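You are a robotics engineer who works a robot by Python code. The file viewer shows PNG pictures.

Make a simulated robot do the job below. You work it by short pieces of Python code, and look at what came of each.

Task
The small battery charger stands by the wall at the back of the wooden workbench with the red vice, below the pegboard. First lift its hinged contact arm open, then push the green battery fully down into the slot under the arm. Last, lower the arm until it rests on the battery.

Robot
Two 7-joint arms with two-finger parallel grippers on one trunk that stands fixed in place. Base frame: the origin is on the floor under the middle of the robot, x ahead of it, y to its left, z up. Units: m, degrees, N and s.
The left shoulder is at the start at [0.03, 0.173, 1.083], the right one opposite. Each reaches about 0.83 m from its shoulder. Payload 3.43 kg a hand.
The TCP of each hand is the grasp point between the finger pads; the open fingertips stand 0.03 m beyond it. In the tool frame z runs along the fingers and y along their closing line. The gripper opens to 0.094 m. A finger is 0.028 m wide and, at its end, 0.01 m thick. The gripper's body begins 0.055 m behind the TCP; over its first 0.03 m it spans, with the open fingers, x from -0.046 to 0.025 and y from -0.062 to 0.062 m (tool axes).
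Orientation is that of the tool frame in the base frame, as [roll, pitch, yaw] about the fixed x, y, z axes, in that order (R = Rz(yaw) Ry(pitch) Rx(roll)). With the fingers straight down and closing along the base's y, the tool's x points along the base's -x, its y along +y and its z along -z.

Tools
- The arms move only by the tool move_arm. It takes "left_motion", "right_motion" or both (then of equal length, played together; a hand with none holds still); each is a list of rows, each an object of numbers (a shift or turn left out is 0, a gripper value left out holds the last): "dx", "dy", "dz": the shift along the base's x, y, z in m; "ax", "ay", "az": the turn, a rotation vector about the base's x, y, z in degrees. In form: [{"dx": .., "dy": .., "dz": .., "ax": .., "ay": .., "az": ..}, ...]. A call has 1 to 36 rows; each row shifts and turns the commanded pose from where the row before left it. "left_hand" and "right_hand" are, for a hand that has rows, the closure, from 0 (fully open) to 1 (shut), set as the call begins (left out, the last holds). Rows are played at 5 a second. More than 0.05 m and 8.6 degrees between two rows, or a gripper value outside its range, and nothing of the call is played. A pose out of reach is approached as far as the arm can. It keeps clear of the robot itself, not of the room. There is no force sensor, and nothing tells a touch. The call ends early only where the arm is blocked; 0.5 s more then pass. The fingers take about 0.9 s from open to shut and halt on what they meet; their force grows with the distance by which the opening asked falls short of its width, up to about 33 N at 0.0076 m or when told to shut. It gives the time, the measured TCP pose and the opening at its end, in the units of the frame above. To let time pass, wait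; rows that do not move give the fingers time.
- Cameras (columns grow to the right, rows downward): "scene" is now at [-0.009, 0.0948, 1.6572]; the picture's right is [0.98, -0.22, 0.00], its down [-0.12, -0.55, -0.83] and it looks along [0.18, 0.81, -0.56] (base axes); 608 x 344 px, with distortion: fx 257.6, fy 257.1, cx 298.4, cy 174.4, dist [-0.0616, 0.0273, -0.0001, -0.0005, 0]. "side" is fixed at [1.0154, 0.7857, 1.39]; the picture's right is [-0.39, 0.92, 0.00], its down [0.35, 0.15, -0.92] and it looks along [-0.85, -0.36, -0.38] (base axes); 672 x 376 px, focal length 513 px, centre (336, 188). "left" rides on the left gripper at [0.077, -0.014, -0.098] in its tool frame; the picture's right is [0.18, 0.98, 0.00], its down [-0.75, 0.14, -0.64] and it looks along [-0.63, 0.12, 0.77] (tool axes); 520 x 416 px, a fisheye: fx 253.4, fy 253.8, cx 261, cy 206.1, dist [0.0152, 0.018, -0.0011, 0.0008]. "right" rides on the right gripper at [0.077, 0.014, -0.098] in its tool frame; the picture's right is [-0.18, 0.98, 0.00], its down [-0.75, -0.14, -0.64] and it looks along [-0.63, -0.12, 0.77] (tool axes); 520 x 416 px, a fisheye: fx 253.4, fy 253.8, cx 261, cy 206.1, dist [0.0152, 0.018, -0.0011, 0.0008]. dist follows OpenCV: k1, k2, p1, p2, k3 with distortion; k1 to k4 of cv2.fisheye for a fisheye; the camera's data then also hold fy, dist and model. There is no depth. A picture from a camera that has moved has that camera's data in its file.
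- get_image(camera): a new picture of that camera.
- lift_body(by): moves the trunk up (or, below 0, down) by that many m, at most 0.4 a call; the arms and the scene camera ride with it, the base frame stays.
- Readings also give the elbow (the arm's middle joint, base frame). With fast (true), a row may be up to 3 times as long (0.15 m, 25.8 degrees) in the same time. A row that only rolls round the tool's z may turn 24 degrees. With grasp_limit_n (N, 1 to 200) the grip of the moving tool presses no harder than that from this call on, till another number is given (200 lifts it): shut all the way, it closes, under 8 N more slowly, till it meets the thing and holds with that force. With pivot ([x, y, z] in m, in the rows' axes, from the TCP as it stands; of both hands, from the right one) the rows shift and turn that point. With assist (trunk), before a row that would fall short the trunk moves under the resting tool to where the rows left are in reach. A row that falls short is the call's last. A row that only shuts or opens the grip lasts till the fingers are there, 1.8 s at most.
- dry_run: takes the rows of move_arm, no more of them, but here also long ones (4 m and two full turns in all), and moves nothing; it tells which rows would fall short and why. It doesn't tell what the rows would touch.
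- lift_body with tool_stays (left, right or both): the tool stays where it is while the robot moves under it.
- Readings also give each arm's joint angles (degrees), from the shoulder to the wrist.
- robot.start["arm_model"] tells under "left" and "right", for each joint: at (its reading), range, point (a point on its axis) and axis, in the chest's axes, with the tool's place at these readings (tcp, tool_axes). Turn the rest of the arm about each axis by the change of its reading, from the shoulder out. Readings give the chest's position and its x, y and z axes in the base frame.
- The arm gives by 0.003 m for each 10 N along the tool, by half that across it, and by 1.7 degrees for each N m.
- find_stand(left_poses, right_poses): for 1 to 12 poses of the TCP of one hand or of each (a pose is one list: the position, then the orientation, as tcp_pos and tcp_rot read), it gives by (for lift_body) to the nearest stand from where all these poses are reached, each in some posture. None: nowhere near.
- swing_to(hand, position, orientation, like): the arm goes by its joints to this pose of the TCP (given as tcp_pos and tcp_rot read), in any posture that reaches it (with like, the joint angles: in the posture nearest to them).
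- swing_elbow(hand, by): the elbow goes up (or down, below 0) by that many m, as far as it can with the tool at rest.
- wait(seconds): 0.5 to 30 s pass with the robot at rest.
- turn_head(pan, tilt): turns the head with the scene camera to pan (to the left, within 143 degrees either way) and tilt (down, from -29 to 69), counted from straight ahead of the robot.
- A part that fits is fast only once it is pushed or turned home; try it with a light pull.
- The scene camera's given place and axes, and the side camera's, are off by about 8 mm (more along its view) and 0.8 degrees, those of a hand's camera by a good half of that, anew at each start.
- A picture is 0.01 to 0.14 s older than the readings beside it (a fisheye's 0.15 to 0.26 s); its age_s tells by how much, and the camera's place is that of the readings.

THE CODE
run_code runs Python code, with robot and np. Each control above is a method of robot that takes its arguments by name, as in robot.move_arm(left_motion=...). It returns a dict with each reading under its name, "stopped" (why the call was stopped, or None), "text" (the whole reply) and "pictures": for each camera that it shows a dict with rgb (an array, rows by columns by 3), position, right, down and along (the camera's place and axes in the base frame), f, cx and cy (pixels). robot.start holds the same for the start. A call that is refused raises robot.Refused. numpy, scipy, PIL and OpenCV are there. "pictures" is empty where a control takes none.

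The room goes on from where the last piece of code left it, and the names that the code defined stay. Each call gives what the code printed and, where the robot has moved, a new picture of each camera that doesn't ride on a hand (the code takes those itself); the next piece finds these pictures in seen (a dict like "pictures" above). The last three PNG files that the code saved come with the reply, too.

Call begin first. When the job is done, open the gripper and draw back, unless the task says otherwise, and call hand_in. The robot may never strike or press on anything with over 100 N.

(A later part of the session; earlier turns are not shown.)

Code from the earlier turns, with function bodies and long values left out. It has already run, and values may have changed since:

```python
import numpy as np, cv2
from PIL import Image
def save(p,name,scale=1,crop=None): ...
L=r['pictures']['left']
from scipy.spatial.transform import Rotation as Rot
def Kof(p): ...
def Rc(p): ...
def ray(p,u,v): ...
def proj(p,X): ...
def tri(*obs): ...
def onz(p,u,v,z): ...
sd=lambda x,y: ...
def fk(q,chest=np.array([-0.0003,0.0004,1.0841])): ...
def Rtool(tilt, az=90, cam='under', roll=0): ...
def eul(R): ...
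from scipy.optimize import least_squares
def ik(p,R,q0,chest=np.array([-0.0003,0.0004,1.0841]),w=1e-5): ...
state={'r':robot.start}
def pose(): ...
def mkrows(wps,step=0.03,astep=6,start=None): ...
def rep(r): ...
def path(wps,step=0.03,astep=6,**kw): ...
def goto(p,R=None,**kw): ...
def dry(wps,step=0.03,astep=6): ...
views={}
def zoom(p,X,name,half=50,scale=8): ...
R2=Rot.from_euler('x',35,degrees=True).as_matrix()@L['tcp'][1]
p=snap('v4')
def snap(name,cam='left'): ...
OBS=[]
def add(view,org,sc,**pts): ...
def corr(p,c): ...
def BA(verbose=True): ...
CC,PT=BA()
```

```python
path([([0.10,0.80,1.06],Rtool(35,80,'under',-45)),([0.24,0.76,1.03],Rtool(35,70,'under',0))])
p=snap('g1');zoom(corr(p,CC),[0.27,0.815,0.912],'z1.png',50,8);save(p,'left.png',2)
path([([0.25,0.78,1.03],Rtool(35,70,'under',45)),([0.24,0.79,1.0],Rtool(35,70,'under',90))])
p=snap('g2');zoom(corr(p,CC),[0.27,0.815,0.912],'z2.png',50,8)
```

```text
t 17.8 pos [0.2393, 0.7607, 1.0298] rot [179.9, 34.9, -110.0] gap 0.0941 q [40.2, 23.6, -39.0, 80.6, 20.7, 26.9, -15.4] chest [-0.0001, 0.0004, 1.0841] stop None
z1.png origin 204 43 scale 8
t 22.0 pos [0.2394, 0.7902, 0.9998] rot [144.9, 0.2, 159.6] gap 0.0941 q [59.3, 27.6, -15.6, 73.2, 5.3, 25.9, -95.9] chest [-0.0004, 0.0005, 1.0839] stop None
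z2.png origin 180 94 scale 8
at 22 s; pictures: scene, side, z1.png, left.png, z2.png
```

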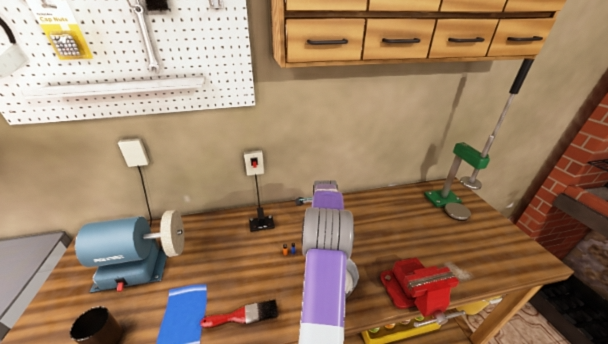

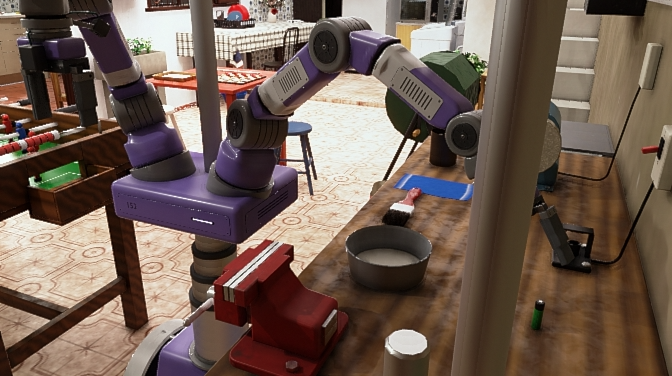

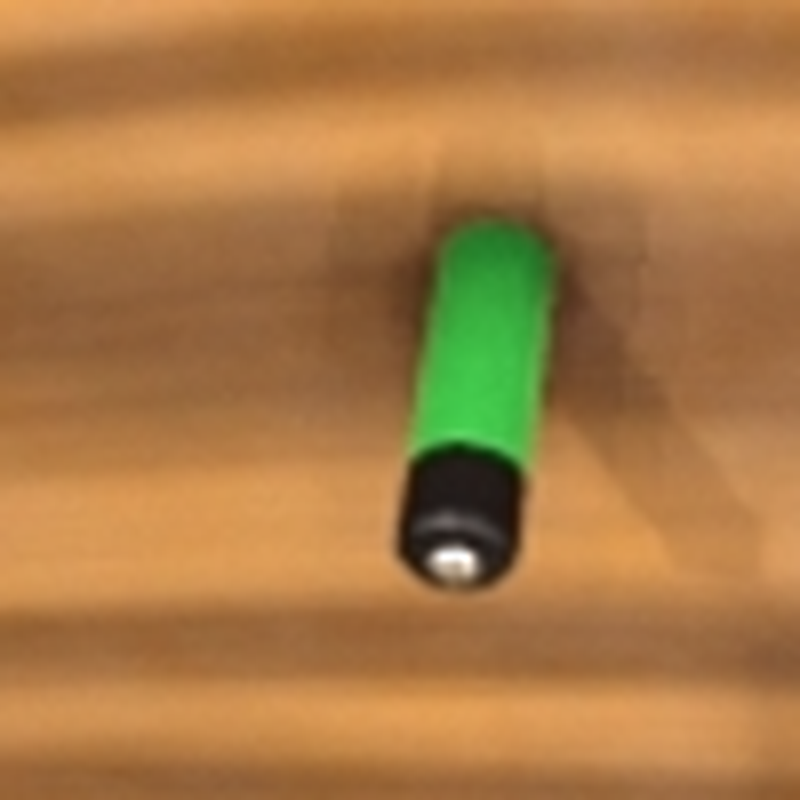

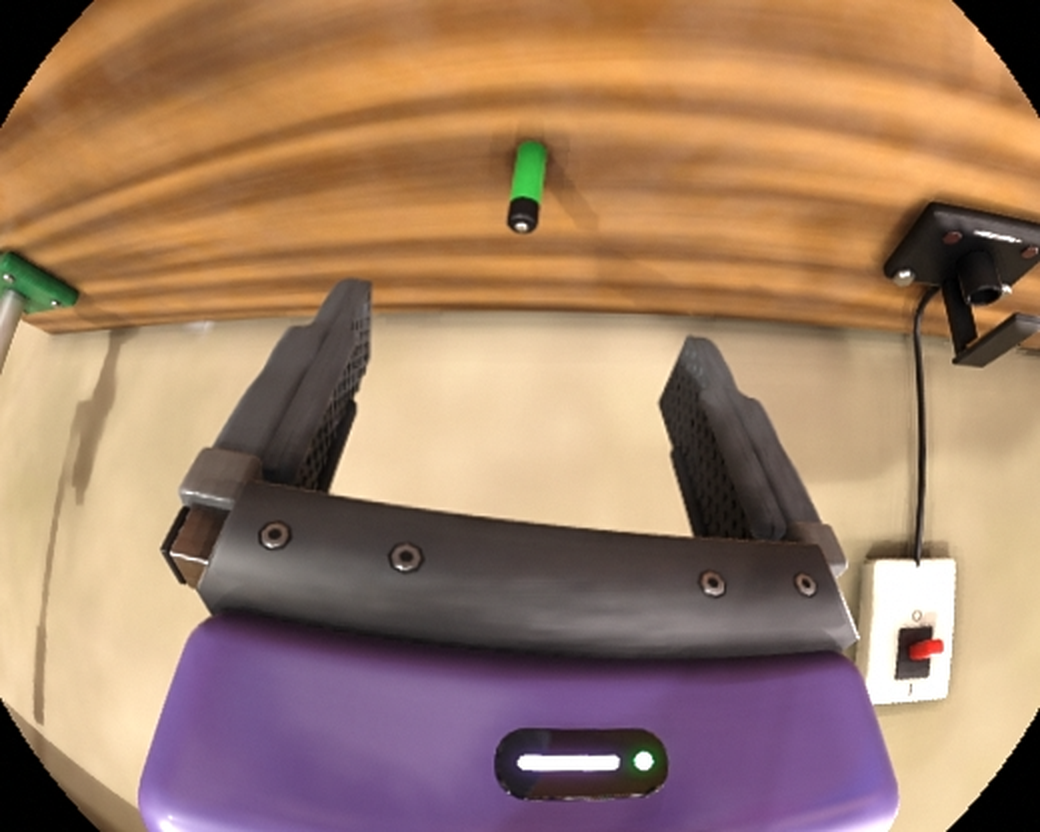

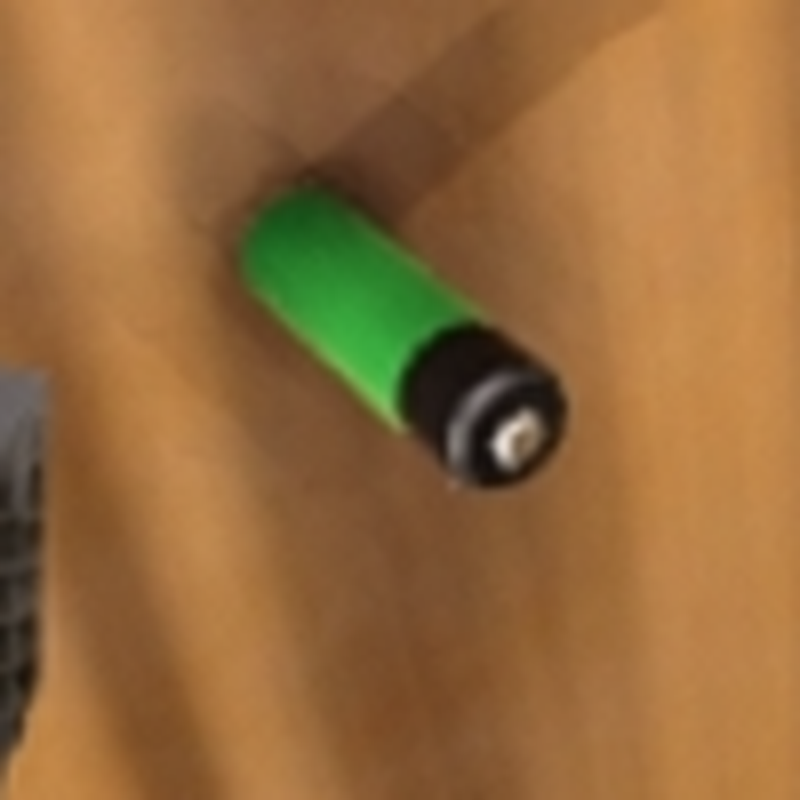

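```python
add('g1',(204,43),8,green=(453,567))
add('g2',(180,94),8,green=(522,440))
path([([0.20,0.77,1.05],Rtool(35,75,'under',45)),([0.10,0.77,1.05],Rtool(40,90,'under',0)),([0.0,0.78,1.0],Rtool(40,90,'under',0))])
ims=[]
for i,c in enumerate([0,0.4,0.75,1.0]):
    r=robot.move_arm(left_motion=[{}]*4,left_hand=c)
    p=snap('f%d'%i);p['gap']=state['r']['left_finger_gap'];print(p['gap'])
    ims.append(p['rgb'][100:280,120:400])
save(np.vstack([np.hstack(ims[:2]),np.hstack(ims[2:])]),'fing.png',3)
zoom(corr(views['f0'],CC),[0,0.865,0.92],'z1.png',60,8)
zoom(corr(views['g1'],CC),[0,0.865,0.92],'z2.png',60,8)
```

```text
t 27.5 pos [-0.0024, 0.7806, 0.9985] rot [-179.6, 39.9, -89.7] gap 0.0941 q [78.7, 18.3, -20.0, 92.0, 44.3, 14.2, -41.7] chest [-0.0002, 0.0003, 1.0839] stop None
0.0941
0.0561
0.0242
0.0
z1.png origin 195 71 scale 8
z2.png origin 432 88 scale 8
at 35 s; pictures: scene, side, fing.png, z1.png, z2.png
```

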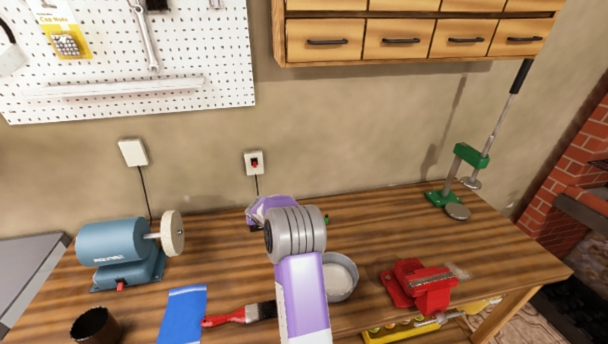

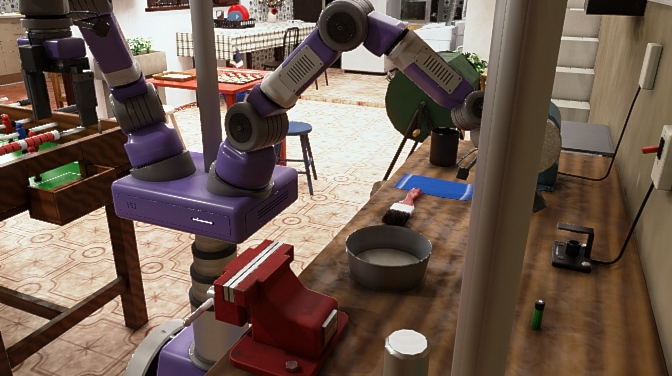

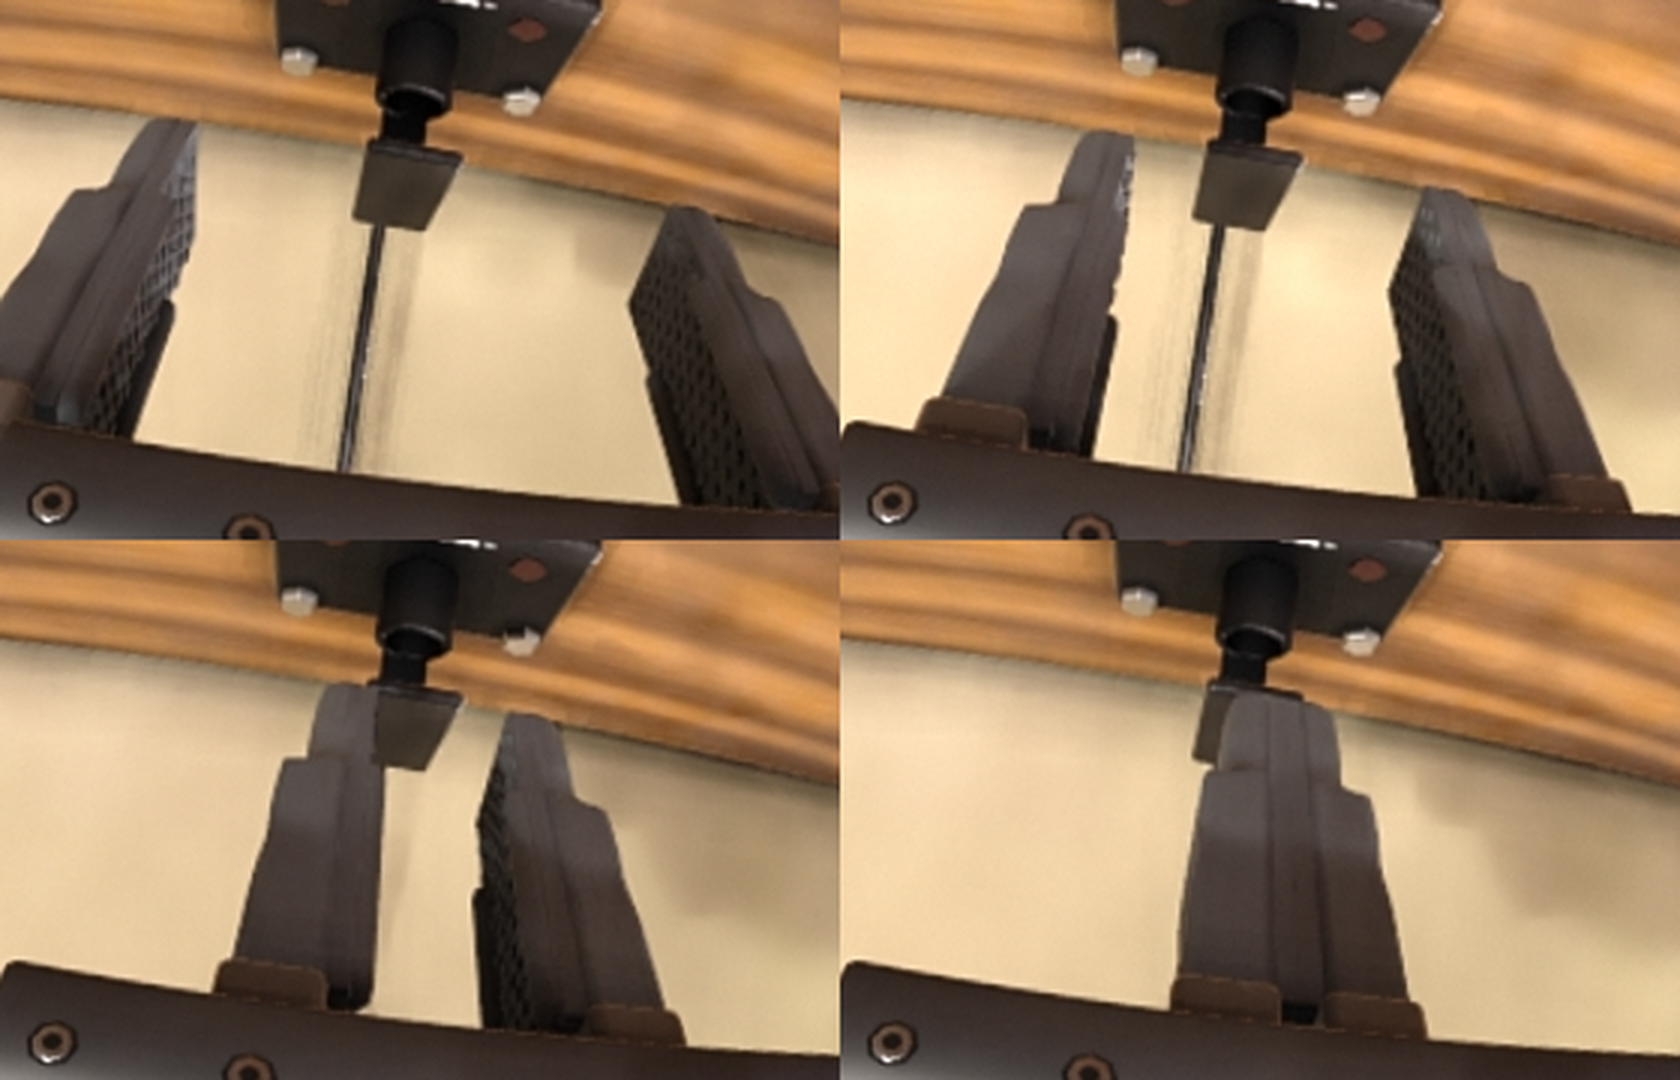

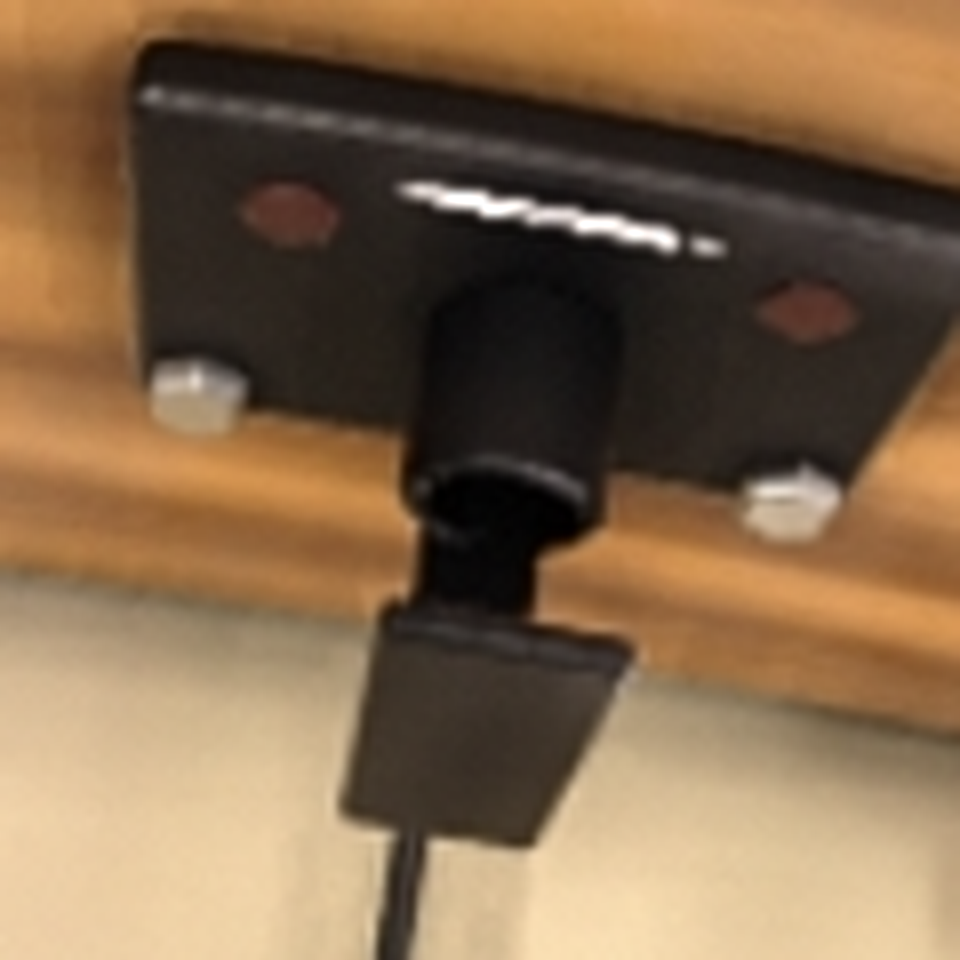

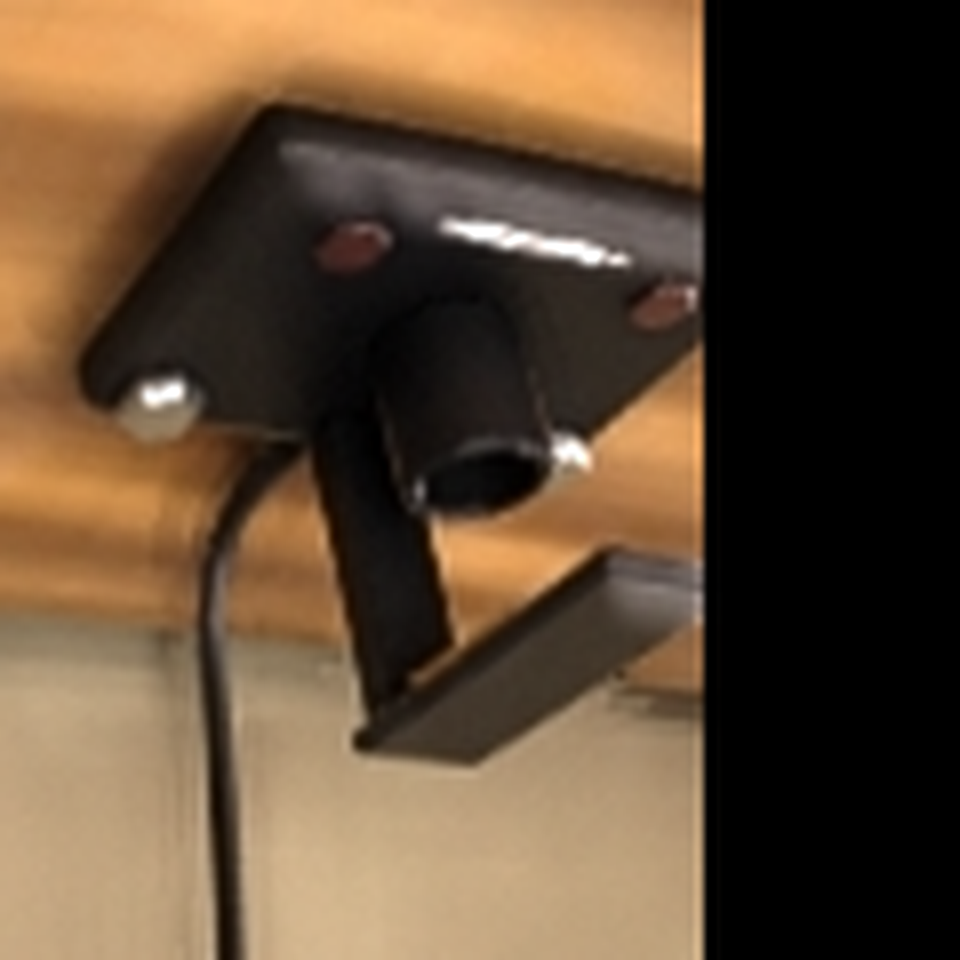

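```python
add('f0',(195,71),8,ledL=(807,312),ledR=(291,214),scL=(790,510),scR=(198,403),tipL=(636,662),tipR=(383,618),hL=(531,848),hR=(338,815),dia=(706,247),slot=(503,505))
add('g1',(432,88),8,ledL=(664,306),ledR=(352,248),scR=(159,410),tipR=(610,562),hL=(474,765),hR=(354,748),slot=(480,479))
def corr2(p,c,e):
    q=corr(p,c);t=p['tcp'][0];D=Rot.from_rotvec(e[3:]).as_matrix()
    q['position']=D@(q['position']-t)+t+e[:3]
    for k in['right','down','along']:q[k]=D@q[k]
    return q
def BA(verbose=True):
    names=sorted({o[1] for o in OBS});vs=sorted({o[0] for o in OBS});nv=len(vs)
    X0=np.array([tri(*[(views[v],u,w) for v,k,u,w in OBS if k==n])[0] for n in names])
    def f(x):
        c=x[:6];E=x[6:6+6*nv].reshape(-1,6);X=x[6+6*nv:].reshape(-1,3);cv={v:corr2(views[v],c,E[i]) for i,v in enumerate(vs)}
        return np.r_[np.concatenate([(proj(cv[v],X[names.index(k)])[0]-[u,w])/0.35 for v,k,u,w in OBS]),c[:3]/0.004,c[3:]/0.008,(E/([.0004]*3+[.0017]*3)).ravel()]
    s=least_squares(f,np.r_[np.zeros(6+6*nv),X0.ravel()],loss='soft_l1',x_scale=0.001)
    res=f(s.x)[:2*len(OBS)].reshape(-1,2)*.35
    sdv=np.sqrt(np.diag(np.linalg.inv(s.jac.T@s.jac)));o=6+6*nv
    print('cam',s.x[:3].round(4),np.degrees(s.x[3:6]).round(2),'sd',sdv[:3].round(4),np.degrees(sdv[3:6]).round(2),'rms',res.std().round(2))
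    PT=dict(zip(names,s.x[o:].reshape(-1,3)))
    if verbose:
        for i,n in enumerate(names):print(n,PT[n].round(4),sdv[o+3*i:o+3+3*i].round(4))
        for i,v in enumerate(vs):print(v,(s.x[6+6*i:9+6*i]*1000).round(1),np.degrees(s.x[9+6*i:12+6*i]).round(2))
    return s.x[:6],PT
CC,PT=BA()
def toolcam(p,c=None):
    q=corr(p,CC if c is None else c);t,R=p['tcp'];q=dict(q);q['position']=R.T@(q['position']-t)
    for k in['right','down','along']:q[k]=R.T@q[k]
    return q
for c in [CC,np.zeros(6)]:
  TC=toolcam(views['f0'],c);print({k:TC[k].round(4) for k in['position','right','down','along']})
  def ftri(obs):
    ob=[]
    for yy,x,y in obs:
        q=dict(TC);q['position']=TC['position']-[0,yy,0];ob.append((q,120+(x+.5)/3-.5,100+(y+.5)/3-.5))
    return tri(*ob)
  print('near tip corner',ftri([(-.047,198,123),(.047,670,207),(-.028,294,135),(.028,584,188),(-.0121,377,149),(.0121,508,174),(0,448,159)]))
  print('far corner',ftri([(.047,629,302),(.028,549,288),(.0121,476,280)]))
```

```text
cam [-0.0012 -0.0024 -0.0046] [-0.02  0.17 -0.07] sd [0.0006 0.0017 0.0014] [0.17 0.14 0.12] rms 0.31
blue [0.0992 0.6985 0.9283] [0.0009 0.0011 0.0023]
dia [-0.0171  0.8431  0.8913] [0.0005 0.0013 0.002 ]
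green [0.2634 0.8212 0.9278] [0.0009 0.0016 0.0024]
hL [-0.0133  0.8986  0.9474] [0.0004 0.0014 0.0019]
hR [0.0114 0.8991 0.9472] [0.0004 0.0014 0.0019]
ledL [-0.0312  0.8497  0.8927] [0.0005 0.0013 0.002 ]
ledR [0.029  0.8491 0.8932] [0.0004 0.0013 0.0021]
orange [0.0677 0.6988 0.9297] [0.001  0.0011 0.0023]
scL [-0.0414  0.8947  0.8948] [0.0005 0.0015 0.002 ]
scR [0.0392 0.895  0.8942] [0.0004 0.0014 0.0021]
slot [-0.0011  0.8698  0.9149] [0.0004 0.0013 0.002 ]
sw [-4.0000e-04  9.4620e-01  1.1184e+00] [0.0011 0.002  0.0017]
tipL [-0.0134  0.8348  0.9464] [0.0004 0.0012 0.0019]
tipR [0.0112 0.8355 0.9466] [0.0004 0.0012 0.0019]
f0 [ 0.4  0.1 -0.3] [-0.02 -0.08  0.01]
g1 [0.1 0.1 0.1] [ 0.01 -0.02  0.  ]
g2 [-0.1 -0.1 -0.2] [-0.01  0.01  0.  ]
v0 [0. 0. 0.] [ 0.02 -0.01  0.04]
v1 [ 0.6 -0.1 -0.3] [-0.03  0.03 -0.24]
v2 [-1.2  0.7  0.3] [ 0.09 -0.01  0.  ]
v3 [-0.2 -0.1  0.3] [-0.05  0.01  0.  ]
v4 [-0.  -0.2  0.1] [-0.01  0.01  0.01]
{'position': array([ 0.0817, -0.0163, -0.1013]), 'right': array([ 0.1874,  0.9823, -0.0014]), 'down': array([-0.7523,  0.1427, -0.6432]), 'along': array([-0.6316,  0.1216,  0.7658])}
near tip corner (array([0.0158, 0.0002, 0.0256]), [0.0003, 0.0007, 0.0006, 0.0003, 0.0006, 0.0006, 0.0009])
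far corner (array([-0.0107,  0.0007,  0.0267]), [0.0001, 0.0003, 0.0004])
{'position': array([ 0.0772, -0.0143, -0.0992]), 'right': array([0.1846, 0.9828, 0.    ]), 'down': array([-0.7527,  0.1415, -0.6429]), 'along': array([-0.632 ,  0.1187,  0.7659])}
near tip corner (array([0.0113, 0.0019, 0.0277]), [0.0004, 0.0008, 0.0006, 0.0003, 0.0006, 0.0006, 0.0009])
far corner (array([-0.0154,  0.0023,  0.0289]), [0.0001, 0.0003, 0.0004])
at 35 s; pictures: none, as the robot has not moved
```

```python
FO=[(1,-.047,198,123),(1,.047,670,207),(1,-.028,294,135),(1,.028,584,188),(1,-.0121,377,149),(1,.0121,508,174),(1,0,448,159),(-1,.047,629,302),(-1,.028,549,288),(-1,.0121,476,280)]
TN=[toolcam(views[v],np.zeros(6)) for v in views if v[0] in 'f']
print([t['position'].round(4) for t in [toolcam(views[v],np.zeros(6)) for v in views]])
TN0=dict(TN[0]);TN0['position']=np.array([0.0772,-0.0143,-0.0985])
def BA(verbose=True):
    names=sorted({o[1] for o in OBS});vs=sorted({o[0] for o in OBS});nv=len(vs)
    X0=np.array([tri(*[(views[v],u,w) for v,k,u,w in OBS if k==n])[0] for n in names])
    def f(x):
        c=x[:6];E=x[6:6+6*nv].reshape(-1,6);X=x[6+6*nv:-2].reshape(-1,3);cv={v:corr2(views[v],c,E[i]) for i,v in enumerate(vs)}
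        a,b=x[-2:];tc=corr(TN0,c)
        fr=np.concatenate([proj(tc,np.array([s*a,yy,b]))[0]-[120+(u+.5)/3-.5,100+(w+.5)/3-.5] for s,yy,u,w in FO])/1.0
        return np.r_[np.concatenate([(proj(cv[v],X[names.index(k)])[0]-[u,w])/0.35 for v,k,u,w in OBS]),c[:3]/0.004,c[3:]/0.008,(E/([.0005]*3+[.002]*3)).ravel(),fr,(b-0.029)/0.001]
    s=least_squares(f,np.r_[np.zeros(6+6*nv),X0.ravel(),.0135,.029],loss='soft_l1',x_scale=0.001)
    res=f(s.x)[:2*len(OBS)].reshape(-1,2)*.35
    sdv=np.sqrt(np.diag(np.linalg.inv(s.jac.T@s.jac)));o=6+6*nv
    print('cam',s.x[:3].round(4),np.degrees(s.x[3:6]).round(2),'sd',sdv[:3].round(4),np.degrees(sdv[3:6]).round(2),'rms',res.std().round(2),s.x[-2:].round(4))
    PT=dict(zip(names,s.x[o:-2].reshape(-1,3)))
    if verbose:
        for i,n in enumerate(names):print(n,PT[n].round(4),sdv[o+3*i:o+3+3*i].round(4))
        for i,v in enumerate(vs):print(v,(s.x[6+6*i:9+6*i]*1000).round(1),np.degrees(s.x[9+6*i:12+6*i]).round(2))
    return s.x[:6],PT
CC,PT=BA()
```

```text
[array([ 0.0793, -0.0157, -0.0985]), array([ 0.077 , -0.015 , -0.0981]), array([ 0.0747, -0.016 , -0.0986]), array([ 0.0759, -0.0134, -0.0983]), array([ 0.0754, -0.0137, -0.0982]), array([ 0.0771, -0.0143, -0.0985]), array([ 0.078 , -0.0135, -0.0995]), array([ 0.0772, -0.0143, -0.0992]), array([ 0.0772, -0.0142, -0.0992]), array([ 0.0772, -0.0142, -0.0992]), array([ 0.0772, -0.0142, -0.0992])]
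cam [-0.0023 -0.0011 -0.0035] [ 0.11  0.36 -0.05] sd [0.0005 0.0009 0.001 ] [0.18 0.14 0.13] rms 0.31 [0.0132 0.0286]
blue [0.1001 0.6991 0.9284] [0.0009 0.0009 0.0015]
dia [-0.0168  0.8429  0.8927] [0.0005 0.0009 0.0012]
green [0.2627 0.8196 0.9301] [0.0008 0.0011 0.0016]
hL [-0.013   0.898   0.9484] [0.0005 0.001  0.0011]
hR [0.0115 0.8985 0.9483] [0.0005 0.001  0.0011]
ledL [-0.0308  0.8493  0.8941] [0.0005 0.0009 0.0012]
ledR [0.029  0.8489 0.8945] [0.0004 0.0009 0.0012]
orange [0.0685 0.6993 0.9299] [0.0011 0.0008 0.0016]
scL [-0.041   0.8942  0.896 ] [0.0006 0.0011 0.0013]
scR [0.0391 0.8946 0.8954] [0.0005 0.001  0.0013]
slot [-9.000e-04  8.694e-01  9.161e-01] [0.0005 0.0009 0.0012]
sw [1.0000e-04 9.4530e-01 1.1188e+00] [0.0011 0.002  0.0012]
tipL [-0.013   0.8345  0.9475] [0.0005 0.0008 0.0011]
tipR [0.0114 0.8353 0.9478] [0.0004 0.0008 0.001 ]
f0 [ 0.4 -0.  -0.4] [-0.03 -0.09  0.01]
g1 [-0.2 -0.   0. ] [0.   0.01 0.04]
g2 [-0.1 -0.  -0.1] [-0.  0.  0.]
v0 [ 0.1  0.1 -0. ] [ 0.   -0.05  0.06]
v1 [ 0.3  0.1 -0.2] [-0.01  0.07 -0.21]
v2 [-1.7  0.8  0.9] [ 0.11 -0.02 -0.01]
v3 [-0.3 -0.6  0.1] [-0.08  0.01 -0.01]
v4 [ 0.4 -0.2  0. ] [ 0.01 -0.01  0.01]
at 35 s; pictures: none, as the robot has not moved
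```

```python
RA=Rtool(40,90,'under')
G=np.array([-0.0008,0.842,0.9455])
TG=G-0.020*RA[:,2]
robot.move_arm(left_motion=[{}]*3,left_hand=0.47)
goto(TG-0.03*RA[:,2],RA,step=0.015)
goto(TG,RA,step=0.01)
p=snap('a0');rep(state['r']);print(TG)
def overlay(p,pts,name,X=None,half=70,scale=6,gain=1.0):
    pc=corr(p,CC);u,v=proj(pc,np.array(X if X is not None else pts[0]))[0];u0=int(u)-half;v0=int(v)-half
    a=(255*(p['rgb']/255.)**(1/gain)).astype(np.uint8)
    im=np.array(Image.fromarray(a).crop((u0,v0,u0+2*half,v0+2*half)).resize((2*half*scale,)*2,Image.LANCZOS))
    if len(pts):
      for u,v in proj(pc,np.array(pts)): cv2.circle(im,(int(round((u-u0+.5)*scale-.5)),int(round((v-v0+.5)*scale-.5))),2,(0,255,255),-1)
    Image.fromarray(im).save(name);print(name,'origin',(u0,v0),'scale',scale);return (u0,v0)
overlay(p,[PT[k] for k in['tipL','tipR','hL','hR','ledL','ledR','scL','scR','slot']],'z1.png',G,90,5)
def side(name='side.png',crop=(520,160,640,290),sc=7):
    p=robot.get_image(camera='side')['pictures']['side'];q=(255*(p['rgb']/255.)**0.7).astype(np.uint8);save(q,name,sc,crop);return p
S1=side()
```

```text
t 37.6 pos [0.0031, 0.8094, 0.9831] rot [-179.7, 39.9, -90.1] gap 0.0501 q [78.7, 24.5, -21.0, 83.9, 43.9, 16.7, -39.2] chest [-0.0003, 0.0004, 1.0839] stop None
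t 38.7 pos [-0.0013, 0.8293, 0.9624] rot [179.7, 39.8, -90.4] gap 0.0501 q [80.5, 29.7, -20.1, 78.3, 44.8, 17.0, -39.3] chest [-0.0003, 0.0005, 1.0839] stop None
t 39.2 pos [-0.0016, 0.8291, 0.9627] rot [179.7, 40.0, -89.9] gap 0.0501 q [79.9, 29.7, -20.8, 78.4, 44.6, 16.8, -38.4] chest [-0.0003, 0.0003, 1.0839] stop None
[-8.00000000e-04  8.29144248e-01  9.60820889e-01]
z1.png origin (171, 87) scale 5
at 39 s; pictures: scene, side, z1.png, side.png
```

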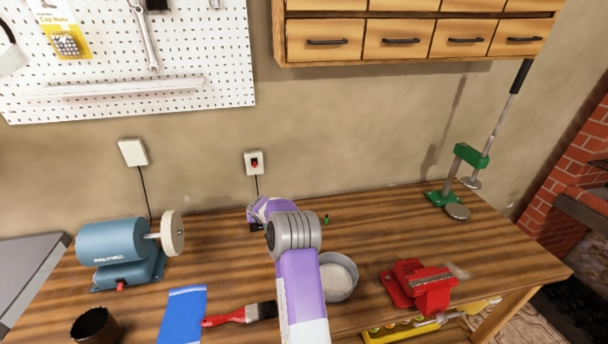

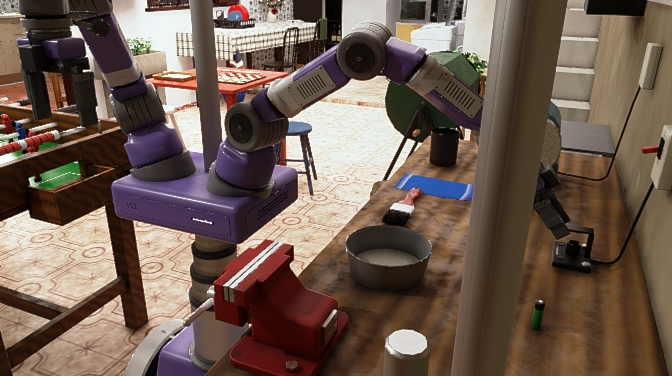

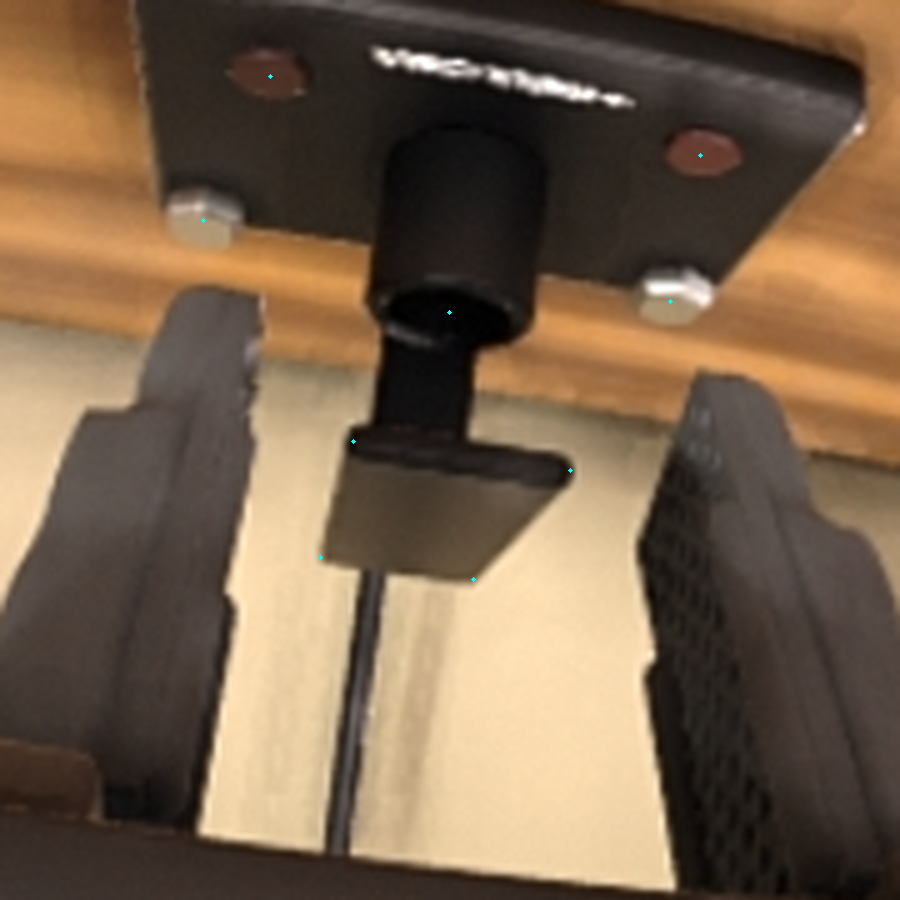

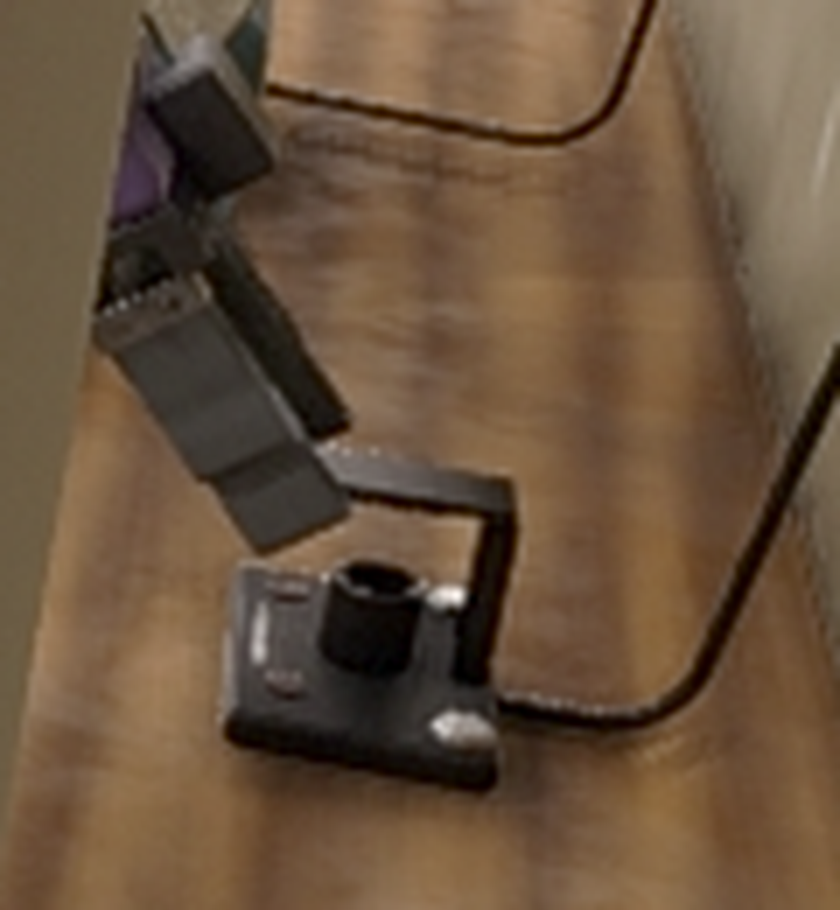

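```python
def rel(d,n=1,**kw):
    d=np.array(d,float)/n
    r=robot.move_arm(left_motion=[dict(dx=d[0],dy=d[1],dz=d[2])]*n,**kw);state['r']=r;rep(r);return r
rel([0,0.0005,-0.0015])
r=robot.move_arm(left_motion=[{}]*8,left_hand=1.0,grasp_limit_n=5);state['r']=r;rep(r)
H=np.array([-0.0008,0.896,0.9455]);rad=0.053
def arcpt(a,rad=rad):a=np.radians(a);return H+rad*np.array([0,-np.cos(a),np.sin(a)])
def arc(a0,a1,da=3,rad=rad):
    n=int(np.ceil(abs(a1-a0)/da));A=np.linspace(a0,a1,n+1);P=np.array([arcpt(a,rad) for a in A]);D=np.diff(P,axis=0)
    r=robot.move_arm(left_motion=[dict(dx=float(d[0]),dy=float(d[1]),dz=float(d[2])) for d in D]);state['r']=r;rep(r);return r
if 0.018<r['left_finger_gap']<0.028:
    arc(0,30)
p=snap('a1');overlay(p,[PT[k] for k in['ledL','ledR','scL','scR','slot']],'z1.png',arcpt(15),90,5);S1=side()
```

```text
t 39.8 pos [-0.0012, 0.8285, 0.9604] rot [179.7, 40.0, -89.9] gap 0.0501 q [80.1, 29.8, -20.5, 78.5, 44.7, 16.6, -38.6] chest [-0.0003, 0.0004, 1.0839] stop None
t 43.8 pos [-0.0006, 0.8297, 0.9606] rot [179.8, 40.0, -90.1] gap 0.0257 q [80.3, 29.9, -20.2, 78.4, 44.8, 16.8, -38.9] chest [0.0, 0.0003, 1.0839] stop None
t 46.1 pos [-0.0001, 0.8363, 0.9873] rot [179.8, 39.8, -90.2] gap 0.0258 q [77.5, 29.4, -25.1, 74.7, 41.4, 21.9, -33.7] chest [-0.0001, 0.0005, 1.0839] stop None
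z1.png origin (176, 65) scale 5
at 47 s; pictures: scene, side, z1.png, side.png
```

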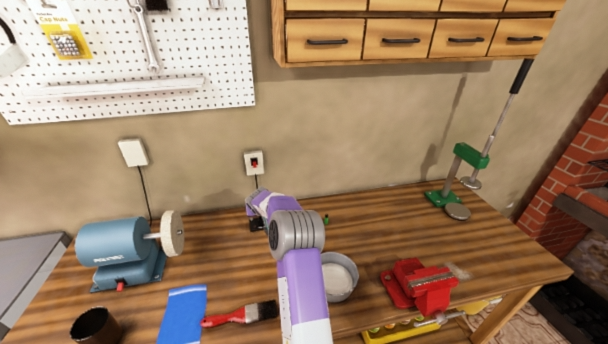

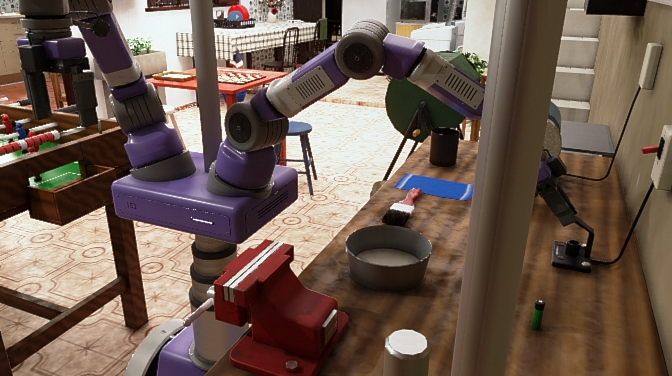

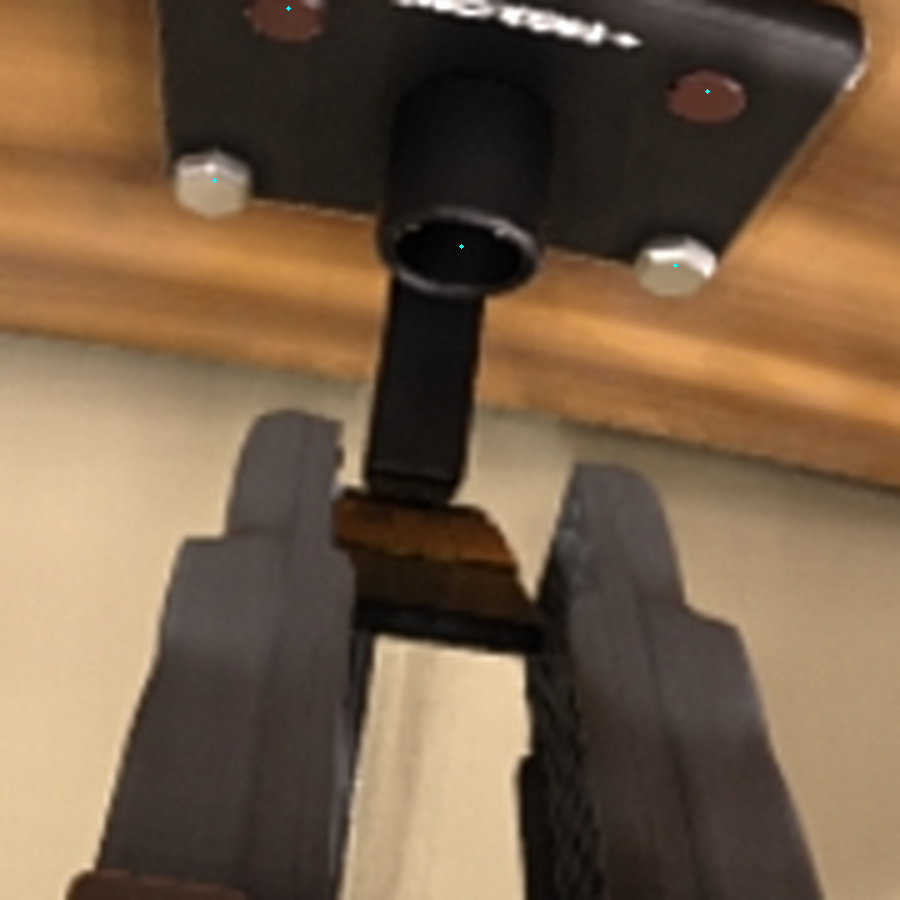

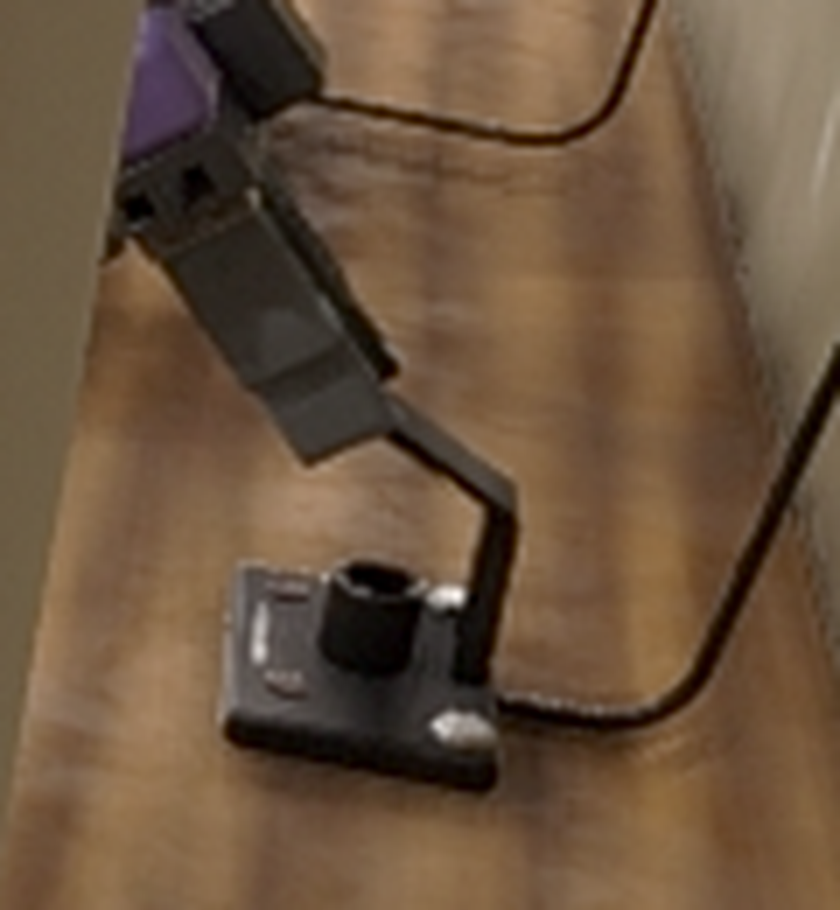

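```python
H=np.array([-0.0008,0.8975,0.9455])
arc(30,80,rad=0.054)
p=snap('a2');overlay(p,[PT[k] for k in['ledL','ledR','scL','scR','slot']]+[arcpt(80,0.063)],'z1.png',arcpt(60,0.03),90,5);S1=side(crop=(530,150,660,290),sc=6)
```

```text
t 50.4 pos [-0.0004, 0.874, 1.0133] rot [180.0, 39.7, -90.1] gap 0.0258 q [78.0, 35.9, -30.1, 57.9, 38.3, 32.8, -24.8] chest [-0.0001, 0.0005, 1.0839] stop None
z1.png origin (181, 46) scale 5
at 51 s; pictures: scene, side, z1.png, side.png
```

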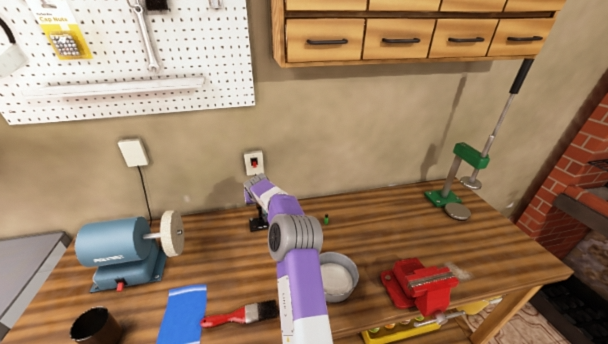

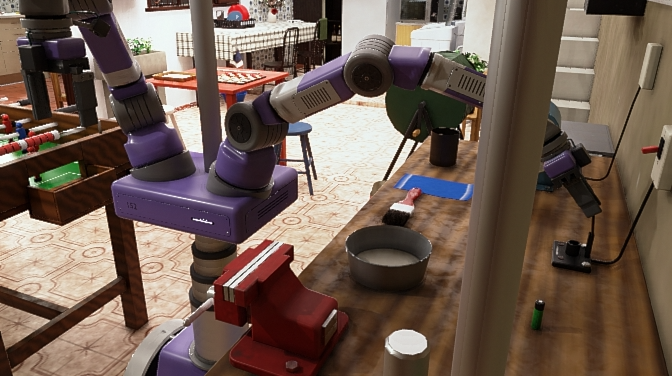

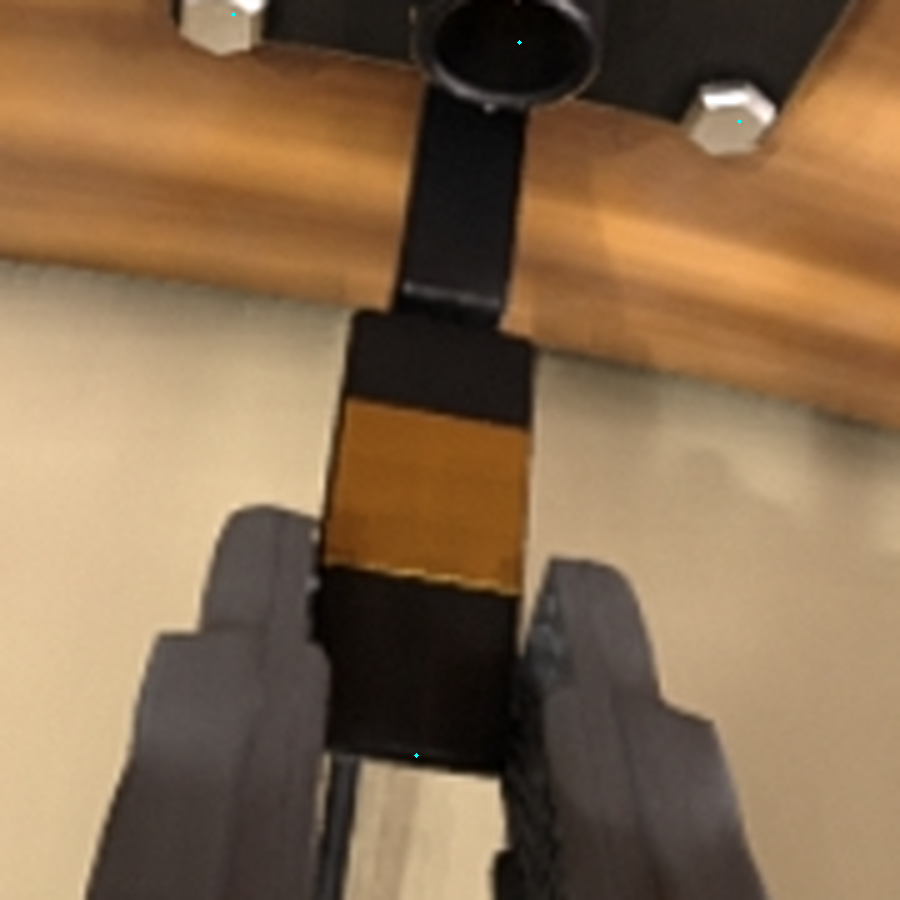

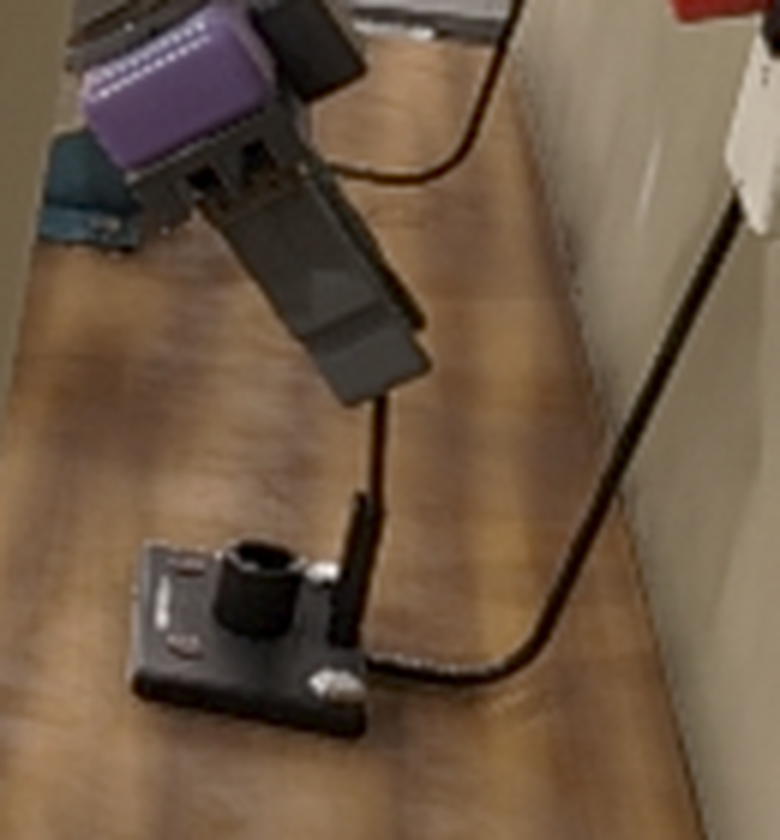

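```python
arc(80,100,da=2,rad=0.054)
p=snap('a3');overlay(p,[PT[k] for k in['ledL','ledR','scL','scR','slot']]+[arcpt(100,0.063)],'z1.png',arcpt(80,0.03),90,5);S1=side(crop=(530,150,660,290),sc=6)
```

```text
t 53.2 pos [-0.0005, 0.89, 1.0123] rot [180.0, 39.6, -90.0] gap 0.0258 q [80.0, 40.6, -31.0, 48.4, 38.0, 37.5, -21.2] chest [0.0001, 0.0001, 1.0838] stop None
z1.png origin (180, 45) scale 5
at 54 s; pictures: scene, side, z1.png, side.png
```

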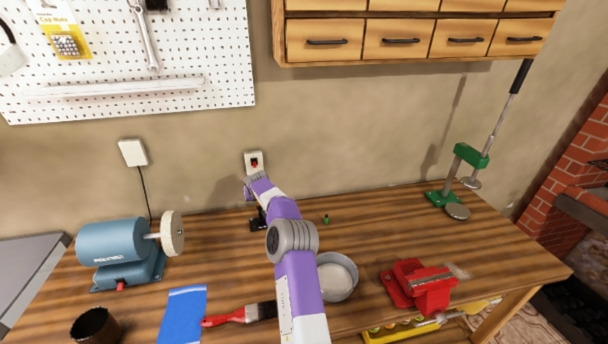

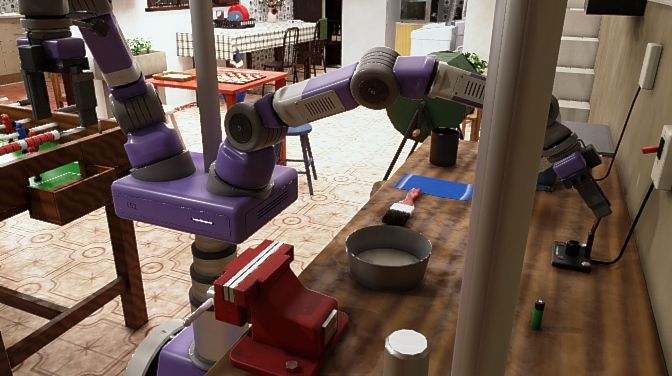

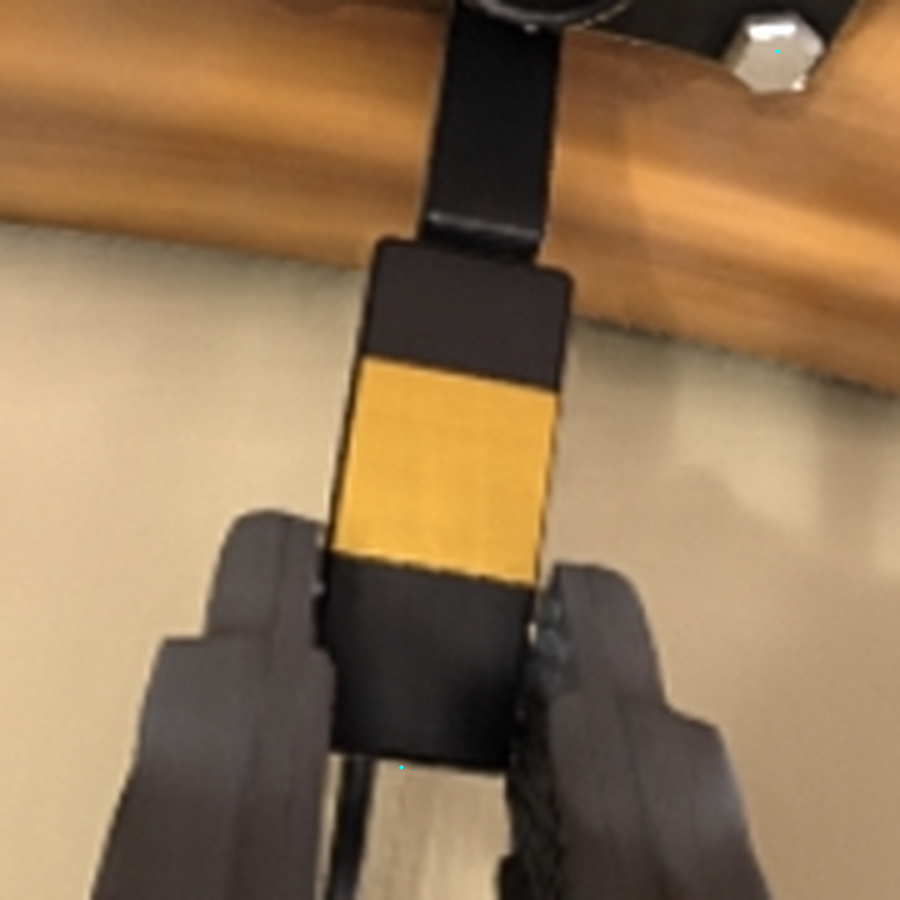

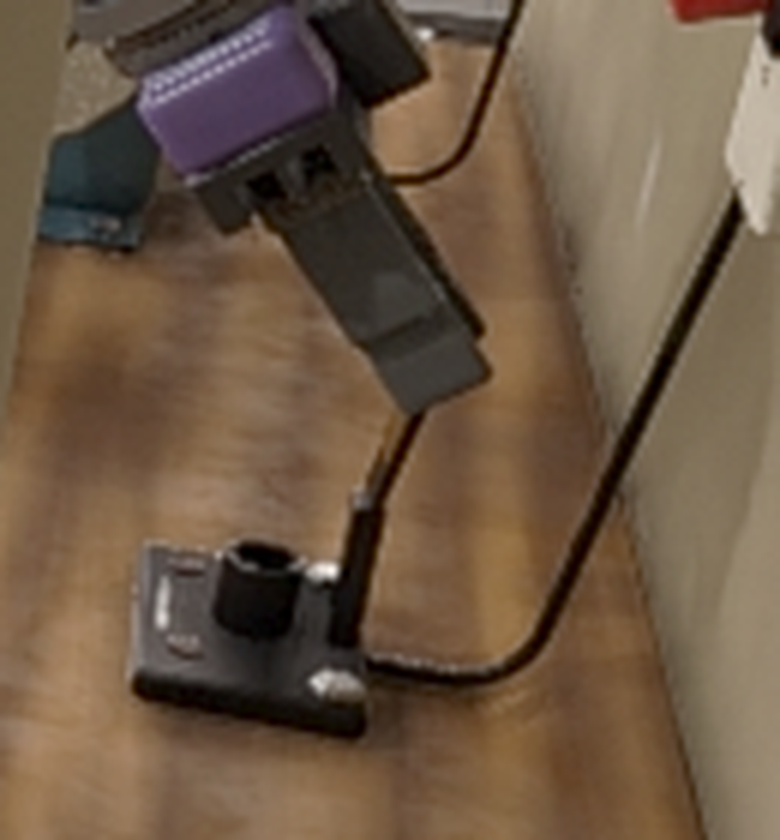

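```python
r=robot.move_arm(left_motion=[{}]*6,left_hand=0.5);state['r']=r;rep(r)
robot.wait(seconds=1)
rel(-0.04*RA[:,2],4)
p=snap('a4');overlay(p,[PT[k] for k in['ledL','ledR','scL','scR','slot']]+[arcpt(100,0.063)],'z1.png',arcpt(80,0.0),90,5);S1=side(crop=(530,150,660,290),sc=6)
```

```text
t 55.5 pos [-0.0015, 0.8919, 1.0135] rot [179.5, 40.3, -90.4] gap 0.0467 q [79.9, 40.7, -31.1, 48.4, 37.9, 36.6, -21.4] chest [-0.0003, 0.0004, 1.0839] stop None
t 57.7 pos [-0.0012, 0.8667, 1.0464] rot [179.4, 40.4, -90.5] gap 0.0467 q [76.5, 32.2, -31.6, 59.1, 36.2, 34.6, -23.6] chest [-0.0003, 0.0002, 1.0839] stop None
z1.png origin (180, -9) scale 5
at 58 s; pictures: scene, side, z1.png, side.png
```

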